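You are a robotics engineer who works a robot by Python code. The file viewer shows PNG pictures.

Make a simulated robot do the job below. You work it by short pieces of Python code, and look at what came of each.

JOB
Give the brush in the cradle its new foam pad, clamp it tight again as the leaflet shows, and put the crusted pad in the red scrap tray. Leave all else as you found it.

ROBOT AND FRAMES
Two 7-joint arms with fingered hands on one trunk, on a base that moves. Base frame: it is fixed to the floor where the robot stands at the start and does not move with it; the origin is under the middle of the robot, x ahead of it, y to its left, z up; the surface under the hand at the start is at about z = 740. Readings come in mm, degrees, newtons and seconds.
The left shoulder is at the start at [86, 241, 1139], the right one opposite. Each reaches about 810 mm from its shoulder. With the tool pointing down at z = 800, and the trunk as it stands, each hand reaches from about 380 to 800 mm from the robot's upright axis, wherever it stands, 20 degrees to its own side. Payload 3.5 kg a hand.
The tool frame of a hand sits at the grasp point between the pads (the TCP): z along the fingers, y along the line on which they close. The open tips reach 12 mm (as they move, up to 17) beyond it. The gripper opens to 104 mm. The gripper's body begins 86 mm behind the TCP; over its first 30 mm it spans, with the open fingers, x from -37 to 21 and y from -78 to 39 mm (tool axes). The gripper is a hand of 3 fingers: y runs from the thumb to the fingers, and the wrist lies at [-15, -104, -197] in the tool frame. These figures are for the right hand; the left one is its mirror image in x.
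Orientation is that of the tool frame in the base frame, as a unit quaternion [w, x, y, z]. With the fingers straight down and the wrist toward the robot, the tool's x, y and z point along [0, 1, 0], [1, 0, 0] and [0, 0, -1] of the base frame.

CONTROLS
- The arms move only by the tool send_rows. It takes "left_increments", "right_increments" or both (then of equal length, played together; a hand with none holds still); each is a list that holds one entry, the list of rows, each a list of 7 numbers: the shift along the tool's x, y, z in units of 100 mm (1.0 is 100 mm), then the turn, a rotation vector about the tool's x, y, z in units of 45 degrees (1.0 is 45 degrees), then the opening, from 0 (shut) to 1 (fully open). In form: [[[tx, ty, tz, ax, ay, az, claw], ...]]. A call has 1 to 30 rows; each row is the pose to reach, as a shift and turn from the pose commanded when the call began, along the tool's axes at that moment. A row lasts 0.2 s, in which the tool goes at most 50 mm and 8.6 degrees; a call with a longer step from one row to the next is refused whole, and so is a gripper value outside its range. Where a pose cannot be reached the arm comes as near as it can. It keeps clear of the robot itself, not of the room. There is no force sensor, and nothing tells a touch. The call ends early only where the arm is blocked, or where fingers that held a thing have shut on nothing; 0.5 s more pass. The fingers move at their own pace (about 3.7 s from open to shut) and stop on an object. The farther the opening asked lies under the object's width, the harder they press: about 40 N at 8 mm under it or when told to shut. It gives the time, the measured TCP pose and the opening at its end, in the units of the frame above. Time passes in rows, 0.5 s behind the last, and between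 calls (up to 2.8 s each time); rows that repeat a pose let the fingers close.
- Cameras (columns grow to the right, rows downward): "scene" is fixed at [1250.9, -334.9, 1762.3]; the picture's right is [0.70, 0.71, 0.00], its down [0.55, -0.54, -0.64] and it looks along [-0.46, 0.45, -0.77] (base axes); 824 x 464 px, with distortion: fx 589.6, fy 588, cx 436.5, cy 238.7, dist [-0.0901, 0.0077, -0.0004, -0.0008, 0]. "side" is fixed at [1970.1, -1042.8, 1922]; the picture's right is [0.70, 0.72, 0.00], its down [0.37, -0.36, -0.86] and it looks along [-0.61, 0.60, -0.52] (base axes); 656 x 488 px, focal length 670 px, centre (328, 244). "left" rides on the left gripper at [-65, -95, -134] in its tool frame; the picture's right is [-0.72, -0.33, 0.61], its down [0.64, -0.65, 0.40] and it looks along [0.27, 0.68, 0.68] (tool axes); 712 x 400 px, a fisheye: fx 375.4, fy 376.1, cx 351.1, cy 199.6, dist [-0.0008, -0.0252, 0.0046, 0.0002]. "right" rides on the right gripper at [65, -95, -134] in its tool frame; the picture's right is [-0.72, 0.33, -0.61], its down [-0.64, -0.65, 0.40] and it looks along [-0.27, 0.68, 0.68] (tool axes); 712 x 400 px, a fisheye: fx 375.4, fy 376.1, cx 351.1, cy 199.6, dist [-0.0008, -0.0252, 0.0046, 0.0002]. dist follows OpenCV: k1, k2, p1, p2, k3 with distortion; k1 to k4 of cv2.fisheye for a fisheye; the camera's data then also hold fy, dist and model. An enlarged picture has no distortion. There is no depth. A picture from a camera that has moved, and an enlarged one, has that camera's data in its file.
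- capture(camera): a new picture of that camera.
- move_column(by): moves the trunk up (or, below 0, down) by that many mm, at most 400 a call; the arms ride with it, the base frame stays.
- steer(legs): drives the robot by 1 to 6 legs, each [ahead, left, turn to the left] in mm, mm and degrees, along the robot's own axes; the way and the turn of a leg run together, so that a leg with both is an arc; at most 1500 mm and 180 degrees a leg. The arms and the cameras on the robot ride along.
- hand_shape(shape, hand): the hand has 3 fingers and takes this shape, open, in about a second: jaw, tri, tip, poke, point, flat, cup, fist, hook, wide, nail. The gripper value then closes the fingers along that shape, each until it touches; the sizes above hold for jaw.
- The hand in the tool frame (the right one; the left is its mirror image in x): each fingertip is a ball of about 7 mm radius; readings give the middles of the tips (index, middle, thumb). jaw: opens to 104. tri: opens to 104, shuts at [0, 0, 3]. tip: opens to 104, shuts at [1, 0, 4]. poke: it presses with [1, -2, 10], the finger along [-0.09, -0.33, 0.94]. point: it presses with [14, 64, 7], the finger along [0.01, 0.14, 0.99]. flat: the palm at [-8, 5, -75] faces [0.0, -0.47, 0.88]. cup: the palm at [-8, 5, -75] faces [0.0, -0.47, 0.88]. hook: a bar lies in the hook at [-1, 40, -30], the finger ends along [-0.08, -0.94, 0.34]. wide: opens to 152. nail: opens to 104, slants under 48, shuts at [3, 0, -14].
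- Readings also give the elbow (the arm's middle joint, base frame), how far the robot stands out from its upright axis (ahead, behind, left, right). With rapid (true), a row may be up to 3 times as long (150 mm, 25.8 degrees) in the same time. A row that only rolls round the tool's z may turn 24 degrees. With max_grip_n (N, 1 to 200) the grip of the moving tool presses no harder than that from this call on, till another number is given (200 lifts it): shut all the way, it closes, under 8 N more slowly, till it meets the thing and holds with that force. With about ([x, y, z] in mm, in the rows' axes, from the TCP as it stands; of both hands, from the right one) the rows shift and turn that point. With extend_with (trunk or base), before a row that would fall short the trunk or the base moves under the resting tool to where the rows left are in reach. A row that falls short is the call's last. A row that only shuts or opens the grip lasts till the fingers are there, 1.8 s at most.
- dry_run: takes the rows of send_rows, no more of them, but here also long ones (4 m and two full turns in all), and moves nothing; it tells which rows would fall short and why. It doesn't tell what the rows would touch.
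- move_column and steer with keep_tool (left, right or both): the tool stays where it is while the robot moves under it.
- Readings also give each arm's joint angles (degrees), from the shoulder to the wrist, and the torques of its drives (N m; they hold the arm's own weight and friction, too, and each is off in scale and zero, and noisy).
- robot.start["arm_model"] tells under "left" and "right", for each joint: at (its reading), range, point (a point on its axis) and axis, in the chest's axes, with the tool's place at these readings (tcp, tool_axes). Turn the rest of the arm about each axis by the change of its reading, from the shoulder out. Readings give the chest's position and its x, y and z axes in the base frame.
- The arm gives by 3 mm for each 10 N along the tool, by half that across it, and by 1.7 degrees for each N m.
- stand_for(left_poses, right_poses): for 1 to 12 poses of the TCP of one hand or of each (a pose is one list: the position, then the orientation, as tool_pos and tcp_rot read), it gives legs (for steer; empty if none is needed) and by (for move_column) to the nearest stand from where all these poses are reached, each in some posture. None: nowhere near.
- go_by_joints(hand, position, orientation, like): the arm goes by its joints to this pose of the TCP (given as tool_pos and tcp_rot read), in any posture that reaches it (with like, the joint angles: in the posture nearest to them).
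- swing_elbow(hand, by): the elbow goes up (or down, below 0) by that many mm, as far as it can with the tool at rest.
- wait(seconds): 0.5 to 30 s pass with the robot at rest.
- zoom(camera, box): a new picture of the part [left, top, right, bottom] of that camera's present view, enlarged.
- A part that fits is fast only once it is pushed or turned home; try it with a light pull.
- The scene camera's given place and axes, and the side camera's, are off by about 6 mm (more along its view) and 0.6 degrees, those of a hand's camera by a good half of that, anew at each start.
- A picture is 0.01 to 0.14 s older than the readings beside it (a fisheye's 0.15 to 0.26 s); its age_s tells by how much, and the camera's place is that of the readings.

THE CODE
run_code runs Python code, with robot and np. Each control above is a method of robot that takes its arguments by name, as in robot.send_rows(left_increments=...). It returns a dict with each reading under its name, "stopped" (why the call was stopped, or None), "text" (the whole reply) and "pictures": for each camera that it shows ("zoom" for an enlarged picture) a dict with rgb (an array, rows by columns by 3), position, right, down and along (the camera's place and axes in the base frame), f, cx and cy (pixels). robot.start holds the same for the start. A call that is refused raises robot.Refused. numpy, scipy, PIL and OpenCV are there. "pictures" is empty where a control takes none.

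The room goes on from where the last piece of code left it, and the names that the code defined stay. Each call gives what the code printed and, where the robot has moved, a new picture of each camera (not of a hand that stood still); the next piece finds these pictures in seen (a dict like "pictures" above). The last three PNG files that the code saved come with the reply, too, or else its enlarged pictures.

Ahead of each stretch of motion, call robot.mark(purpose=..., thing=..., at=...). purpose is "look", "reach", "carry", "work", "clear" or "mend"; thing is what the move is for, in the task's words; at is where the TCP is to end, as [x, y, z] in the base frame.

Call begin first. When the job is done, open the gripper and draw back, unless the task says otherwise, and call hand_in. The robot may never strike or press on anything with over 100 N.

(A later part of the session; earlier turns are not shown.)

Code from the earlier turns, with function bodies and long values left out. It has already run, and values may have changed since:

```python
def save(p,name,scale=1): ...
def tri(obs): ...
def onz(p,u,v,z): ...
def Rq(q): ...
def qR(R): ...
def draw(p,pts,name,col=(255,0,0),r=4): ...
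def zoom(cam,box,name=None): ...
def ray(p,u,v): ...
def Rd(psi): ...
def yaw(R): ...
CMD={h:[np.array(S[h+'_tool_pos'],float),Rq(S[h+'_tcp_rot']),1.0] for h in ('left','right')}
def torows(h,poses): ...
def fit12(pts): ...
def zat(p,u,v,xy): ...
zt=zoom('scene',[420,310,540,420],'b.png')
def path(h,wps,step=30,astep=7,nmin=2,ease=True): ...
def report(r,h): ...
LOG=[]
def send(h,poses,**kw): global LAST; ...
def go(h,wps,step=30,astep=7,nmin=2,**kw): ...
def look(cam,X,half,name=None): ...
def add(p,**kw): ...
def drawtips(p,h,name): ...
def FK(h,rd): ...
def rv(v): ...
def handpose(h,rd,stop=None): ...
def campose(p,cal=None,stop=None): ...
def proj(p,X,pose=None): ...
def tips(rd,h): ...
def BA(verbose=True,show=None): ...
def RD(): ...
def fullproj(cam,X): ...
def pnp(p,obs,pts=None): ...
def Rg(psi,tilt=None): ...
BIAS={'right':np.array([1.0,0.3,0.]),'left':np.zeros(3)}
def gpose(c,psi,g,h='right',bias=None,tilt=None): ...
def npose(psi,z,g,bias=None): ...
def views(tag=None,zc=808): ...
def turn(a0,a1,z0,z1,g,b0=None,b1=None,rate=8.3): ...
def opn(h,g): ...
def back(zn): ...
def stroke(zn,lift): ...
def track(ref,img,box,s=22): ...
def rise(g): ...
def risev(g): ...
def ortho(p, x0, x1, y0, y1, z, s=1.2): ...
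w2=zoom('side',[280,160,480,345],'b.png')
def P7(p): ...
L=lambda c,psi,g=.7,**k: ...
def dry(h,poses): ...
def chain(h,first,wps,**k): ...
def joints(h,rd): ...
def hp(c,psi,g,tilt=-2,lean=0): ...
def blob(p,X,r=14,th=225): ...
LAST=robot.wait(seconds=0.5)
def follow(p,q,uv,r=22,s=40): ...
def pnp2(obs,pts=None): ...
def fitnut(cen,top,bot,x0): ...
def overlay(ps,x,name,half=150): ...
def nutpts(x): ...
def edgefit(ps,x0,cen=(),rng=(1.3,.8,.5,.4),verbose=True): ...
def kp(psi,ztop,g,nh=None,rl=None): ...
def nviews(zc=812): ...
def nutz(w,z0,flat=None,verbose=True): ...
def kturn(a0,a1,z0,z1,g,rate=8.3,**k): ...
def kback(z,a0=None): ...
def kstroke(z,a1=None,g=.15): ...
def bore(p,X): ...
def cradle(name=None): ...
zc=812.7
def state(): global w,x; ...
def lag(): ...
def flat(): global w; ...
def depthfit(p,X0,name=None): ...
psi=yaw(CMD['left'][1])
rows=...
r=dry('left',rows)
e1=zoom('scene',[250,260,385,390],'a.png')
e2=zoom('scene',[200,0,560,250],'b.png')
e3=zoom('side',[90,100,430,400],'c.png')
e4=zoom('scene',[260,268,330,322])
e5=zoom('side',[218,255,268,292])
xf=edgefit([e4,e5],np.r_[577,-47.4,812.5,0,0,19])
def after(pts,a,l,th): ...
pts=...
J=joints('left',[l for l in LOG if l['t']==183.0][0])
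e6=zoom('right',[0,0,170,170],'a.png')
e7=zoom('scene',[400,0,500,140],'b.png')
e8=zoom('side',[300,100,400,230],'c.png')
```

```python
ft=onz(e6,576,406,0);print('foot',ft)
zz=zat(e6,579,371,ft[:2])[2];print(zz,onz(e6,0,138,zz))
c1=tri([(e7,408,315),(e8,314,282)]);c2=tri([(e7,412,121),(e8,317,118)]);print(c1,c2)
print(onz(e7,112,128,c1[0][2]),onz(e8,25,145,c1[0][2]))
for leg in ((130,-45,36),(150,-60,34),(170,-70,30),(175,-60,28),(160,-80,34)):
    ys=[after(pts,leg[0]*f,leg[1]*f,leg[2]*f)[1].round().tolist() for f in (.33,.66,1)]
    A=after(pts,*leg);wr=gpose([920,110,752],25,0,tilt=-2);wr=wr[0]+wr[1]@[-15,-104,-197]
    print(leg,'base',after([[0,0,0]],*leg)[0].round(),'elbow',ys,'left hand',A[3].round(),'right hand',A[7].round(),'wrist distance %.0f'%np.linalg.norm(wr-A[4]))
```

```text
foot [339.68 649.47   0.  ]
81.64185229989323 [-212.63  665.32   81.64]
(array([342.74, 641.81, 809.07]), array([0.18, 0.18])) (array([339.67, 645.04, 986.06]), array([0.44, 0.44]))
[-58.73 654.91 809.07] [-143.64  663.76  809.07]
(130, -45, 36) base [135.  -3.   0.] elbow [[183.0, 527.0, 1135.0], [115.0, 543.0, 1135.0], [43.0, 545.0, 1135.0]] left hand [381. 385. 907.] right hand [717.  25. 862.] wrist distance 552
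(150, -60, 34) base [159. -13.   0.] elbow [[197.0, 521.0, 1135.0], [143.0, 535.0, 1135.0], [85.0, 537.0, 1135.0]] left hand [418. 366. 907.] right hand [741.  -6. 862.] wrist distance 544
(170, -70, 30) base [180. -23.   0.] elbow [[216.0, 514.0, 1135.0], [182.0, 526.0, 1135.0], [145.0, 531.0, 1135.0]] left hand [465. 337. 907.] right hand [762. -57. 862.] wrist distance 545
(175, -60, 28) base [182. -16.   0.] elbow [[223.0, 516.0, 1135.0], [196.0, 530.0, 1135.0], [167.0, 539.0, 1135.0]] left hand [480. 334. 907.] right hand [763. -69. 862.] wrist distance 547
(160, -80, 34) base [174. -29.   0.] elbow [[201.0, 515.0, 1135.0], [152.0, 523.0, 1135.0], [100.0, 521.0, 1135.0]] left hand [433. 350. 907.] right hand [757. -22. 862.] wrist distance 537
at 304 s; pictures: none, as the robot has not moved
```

```python
robot.mark(purpose='carry',thing='crusted pad, to the red scrap tray',at=[922,108,754])
LAST=robot.steer(legs=[[150,-60,34]]);print(LAST['text'])
```

```text
t: 306.5
left_tool_pos: [415.7, 371.1, 906.7]
left_tcp_rot: [0.018, 0.647, 0.762, 0.024]
left_finger_gap: 84.0
left_shape: jaw
left_fingertips: [[-5.7, 49.0, 4.3], [10.8, 49.7, 4.8], [0.3, -50.3, 2.8]]
left_joint angles: [101.5, 63.4, -101.2, 141.7, 45.5, -62.1, 65.1]
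left_joint torques: [8.55, -0.86, 5.34, 0.98, -0.35, 0.33, -0.04]
left_elbow: [83.3, 536.8, 1134.8]
right_tool_pos: [742.6, 1.3, 862.2]
right_tcp_rot: [-0.003, 0.004, 1.0, 0.017]
right_finger_gap: 50.5
right_shape: jaw
right_fingertips: [[5.9, 31.7, 3.5], [-10.6, 31.6, 2.9], [0.7, -34.8, 2.8]]
right_joint angles: [104.1, 75.1, -110.0, 104.0, 112.0, -40.5, -40.1]
right_joint torques: [7.79, 0.29, 5.71, -0.29, 0.49, 0.38, 0.05]
right_elbow: [612.6, -335.3, 1134.3]
trunk travel left (down, up): [-236.0, 518.0]
robot x, y, heading: [161.0, -9.1, 34.1]
stands out: [541.0, 240.0, 561.0, 591.0]
chest position: [214.3, 26.0, 1142.6]
chest axes: [[0.8106, 0.5557, -0.1846], [-0.5654, 0.8248, 0.0], [0.1523, 0.1044, 0.9828]]
at 307 s; pictures: scene, right, left, side
```

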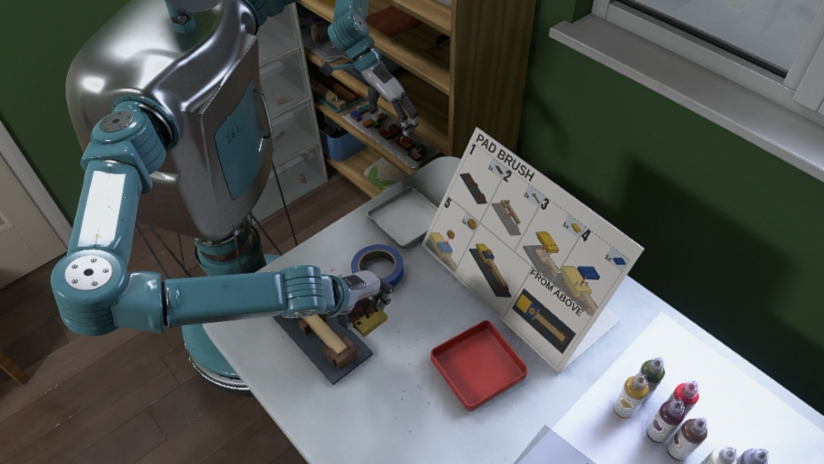

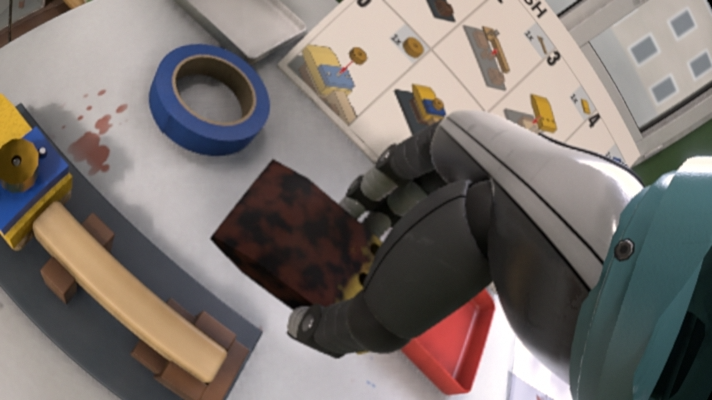

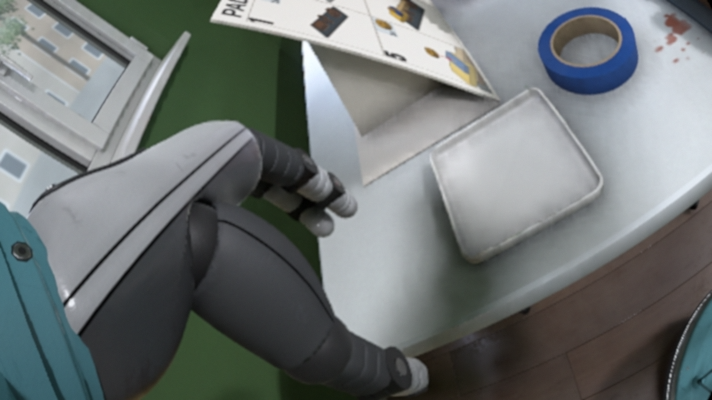

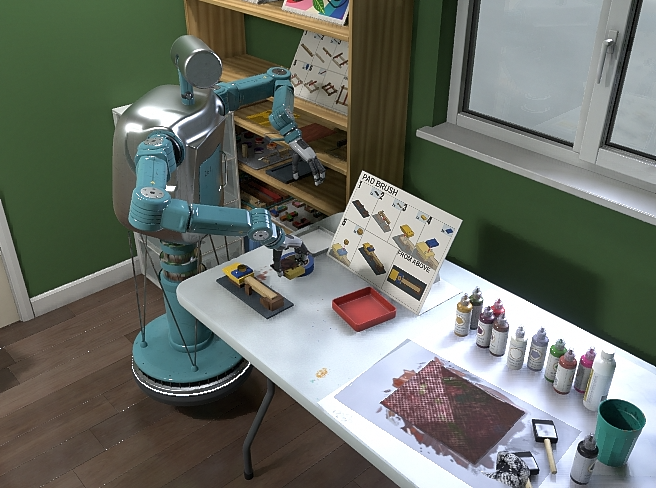

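```python
for h in CMD: CMD[h]=[np.array(LAST[h+'_tool_pos'],float),Rq(LAST[h+'_tcp_rot']),CMD[h][2]]
BIAS['right']=np.zeros(3);TG=np.array([929,108,0.])
G=lambda c,psi,g: gpose(c,psi,g,tilt=-2)
rows=path('right',[G([880,80,840],50,.42),G(TG+[0,0,795],36,.42),G(TG+[0,0,764],35,.42)],step=25)+[G(TG+[0,0,760],35,.42)]
r=dry('right',rows+[G(TG+[0,0,750],35,.42)]);assert 'every' in r['text']
send('right',rows)
k1=look('right',TG+[0,0,755],150,'a.png');k2=zoom('scene',[420,310,540,420],'b.png');k2['rd']=RD();k3=look('side',TG+[0,0,770],45,'c.png')
```

```text
every row is in reach
right t 309.4 stopped None pos [928.1, 108.0, 762.4] yaw 35.0 gap 49.4 | err [ 0.33 -0.73 -0.18] [-0.09  0.19 -0.03]
   tips [[5.9, 31.7, 3.5], [-11.0, 30.3, 3.6], [0.7, -34.8, 2.8]] q [92.4, 34.0, -118.3, 51.3, 84.5, -24.0, 31.3] tau [14.29, 0.9, 3.51, -2.53, 0.01, 0.53, 0.09]
{"right joints allow a turn about the tool's z of": [0.0, 0.0]}
at 309 s; pictures: scene, right, side, a.png, b.png, c.png
```

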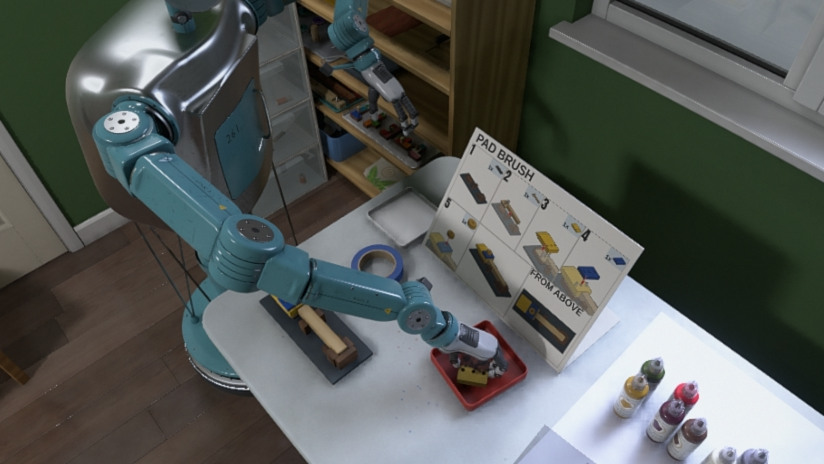

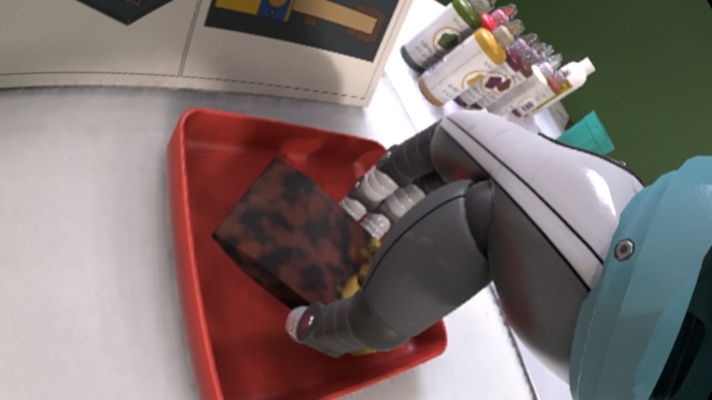

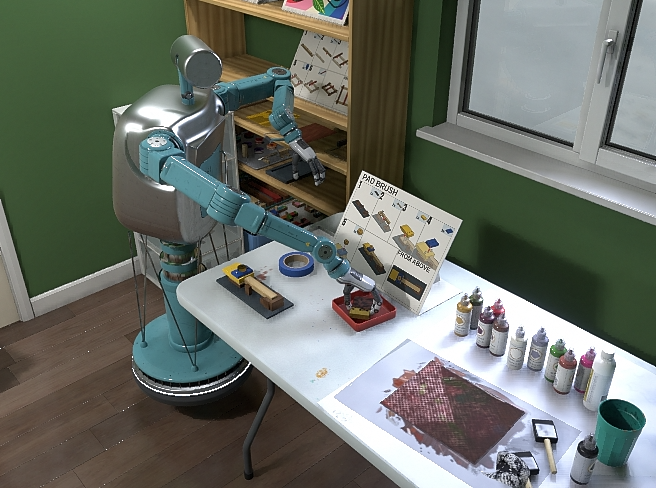

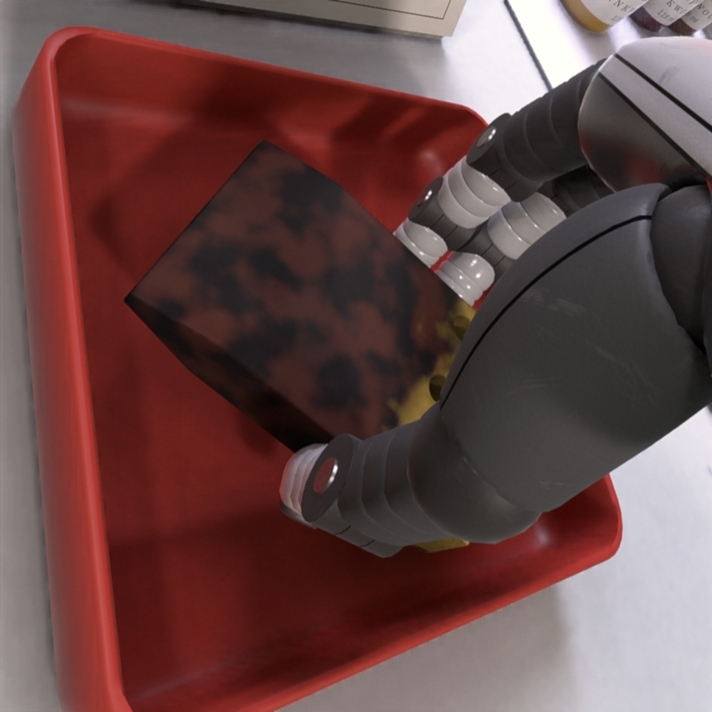

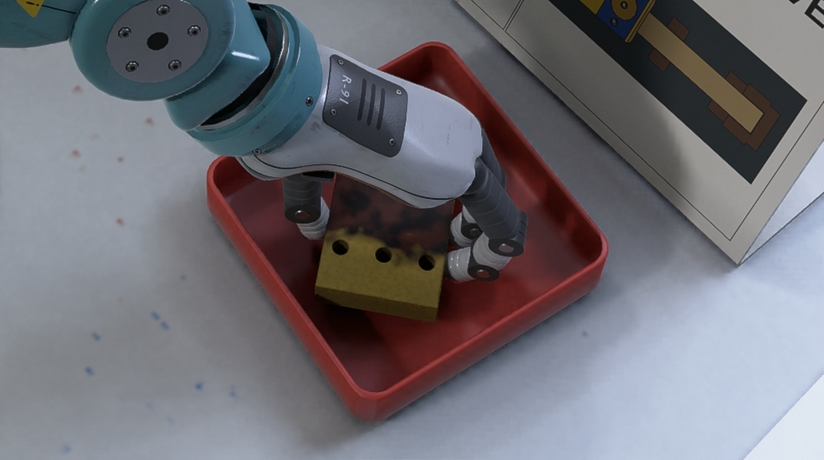

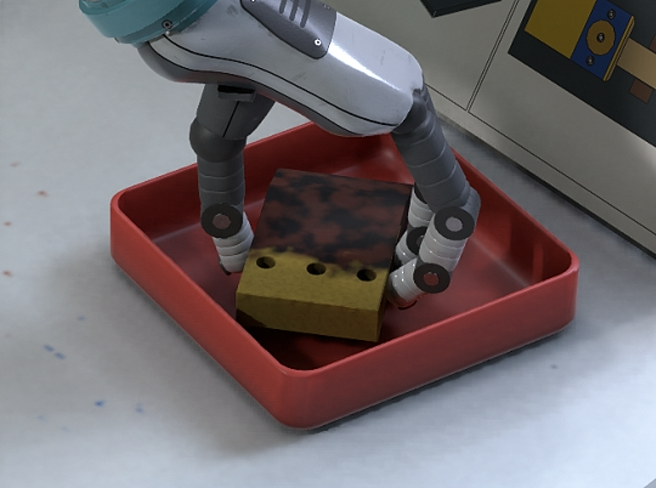

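```python
X,e=tri([(k2,383,254),(k3,316,268),(k1,440,388)]);print(X,e)
dz=X[2]-16-743.2;print(dz);assert 4<dz<12
zf=760-dz
send('right',[G(TG+[0,0,z],35,.42) for z in (760-dz*.4,760-dz*.8,zf)])
robot.mark(purpose='clear',thing='crusted pad',at=[790,30,925])
rows=chain('right',[G(TG+[0,0,zf],35,.68),G(TG+[0,0,zf+10],35,.69),G(TG+[0,0,zf+32],35,.70)],[G([905,95,840],35,.85),G([790,30,922],35,1.0)],step=28)
r=dry('right',rows);assert 'every' in r['text']
ll=[(CMD['left'][0],CMD['left'][1],g) for g in np.linspace(CMD['left'][2],1,len(rows))]
send('right',rows)
k4=zoom('scene',[420,310,540,420],'a.png');k4['rd']=RD();k5=zoom('side',[205,250,305,325],'b.png');k5['rd']=RD();k6=zoom('side',[280,160,480,345],'c.png')
k7=zoom('side',[218,255,268,292]);print('nut since tightening',track(e5,k7,(240,110,390,240)))
print('tray',track(zt,k4,(570,220,620,300)),'leaflet',track(w2,k6,(270,20,380,100)),'tape',track(w2,k6,(55,235,160,315)))
```

```text
[934.47  95.47 768.  ] [0.5  0.92 0.44]
8.801152585451291
right t 310.4 stopped None pos [926.7, 108.5, 756.3] yaw 35.1 gap 49.4 | err [-1.07 -0.23  2.52] [0.11 0.34 0.08]
   tips [[5.9, 31.7, 3.5], [-11.0, 30.3, 3.6], [-0.1, -35.4, 2.5]] q [91.1, 33.2, -117.4, 49.4, 85.8, -23.7, 29.4] tau [11.53, 0.72, 2.72, -2.26, 0.11, 0.19, -0.07]
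{"right joints allow a turn about the tool's z of": [0.0, 0.0]}
every row is in reach
right t 314.1 stopped None pos [787.0, 30.6, 922.9] yaw 35.0 gap 98.2 | err [-1.77 -0.13 -1.68] [ 0.   -0.12 -0.03]
   tips [[6.8, 57.5, 4.1], [-10.6, 58.3, 4.5], [0.1, -60.5, 1.3]] q [123.9, 67.3, -122.2, 115.7, 59.1, -52.2, 60.4] tau [9.21, -2.79, 5.72, -1.5, -0.17, 0.22, 0.01]
{"right joints allow a turn about the tool's z of": [140.0, -190.0]}
nut since tightening (array([-0.17, -0.1 ], dtype=float32), 0.8690390586853027)
tray (array([-0.11, -0.08], dtype=float32), 0.9994193315505981) leaflet (array([0., 0.], dtype=float32), 0.9999315142631531) tape (array([ 0.45, -0.73], dtype=float32), 0.8358616232872009)
at 314 s; pictures: scene, right, side, a.png, b.png, c.png
```

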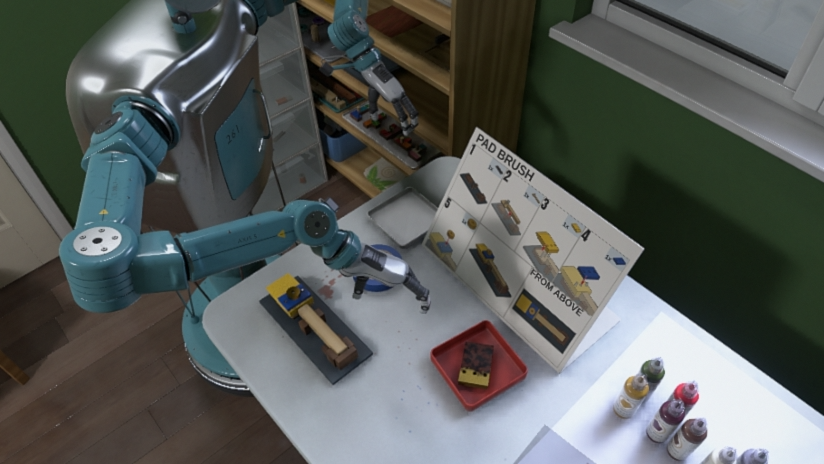

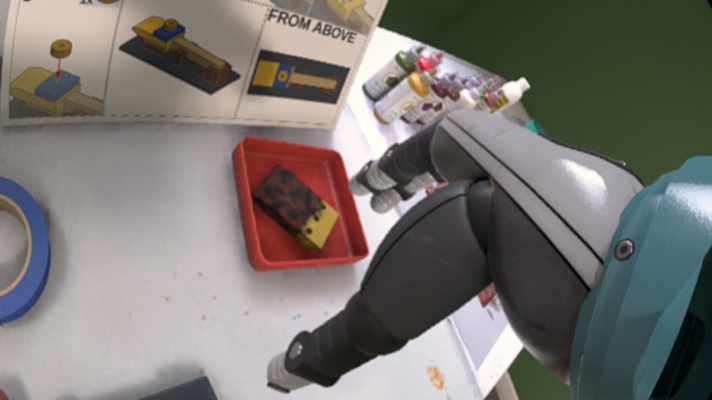

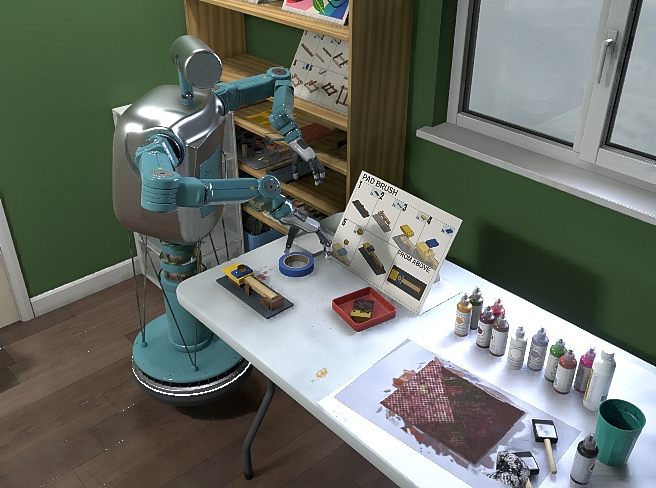

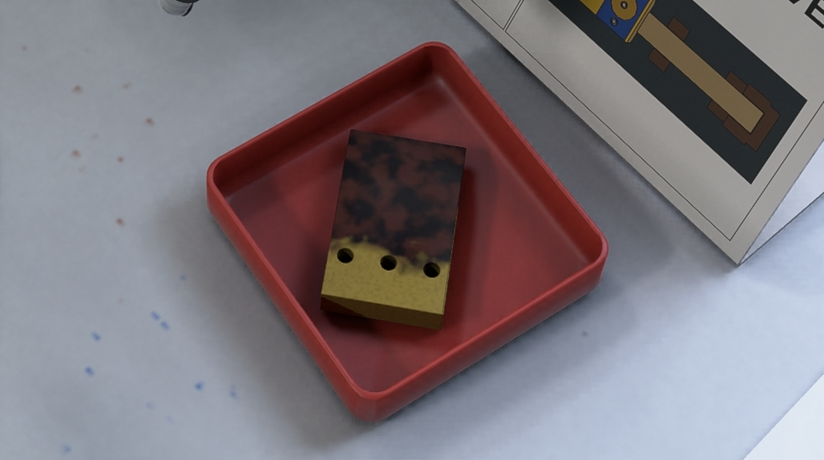

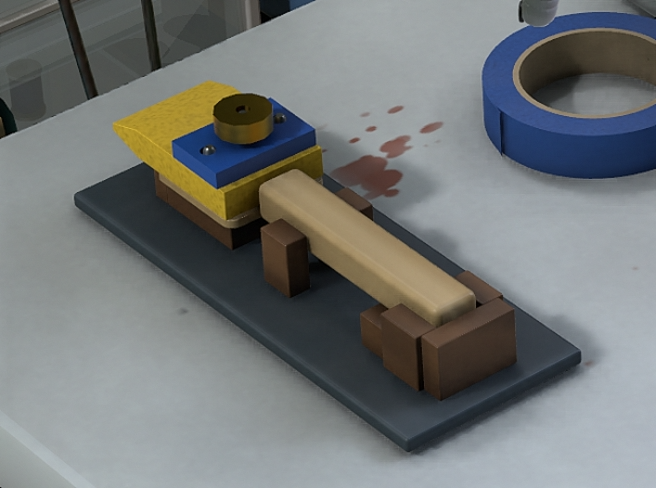

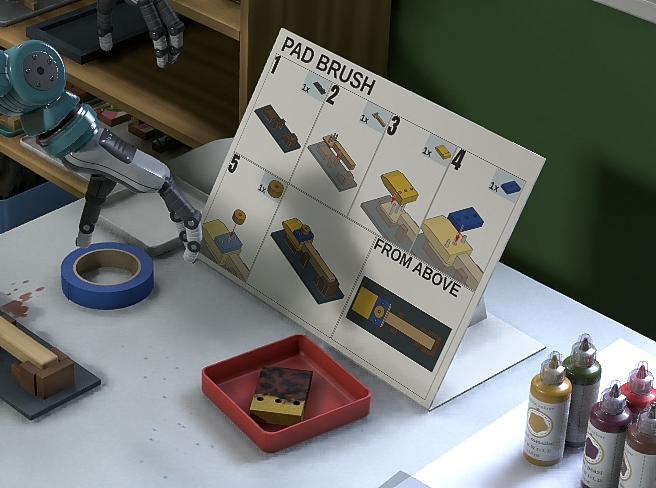

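Request:
hand_in()

```text
Handed in.
```

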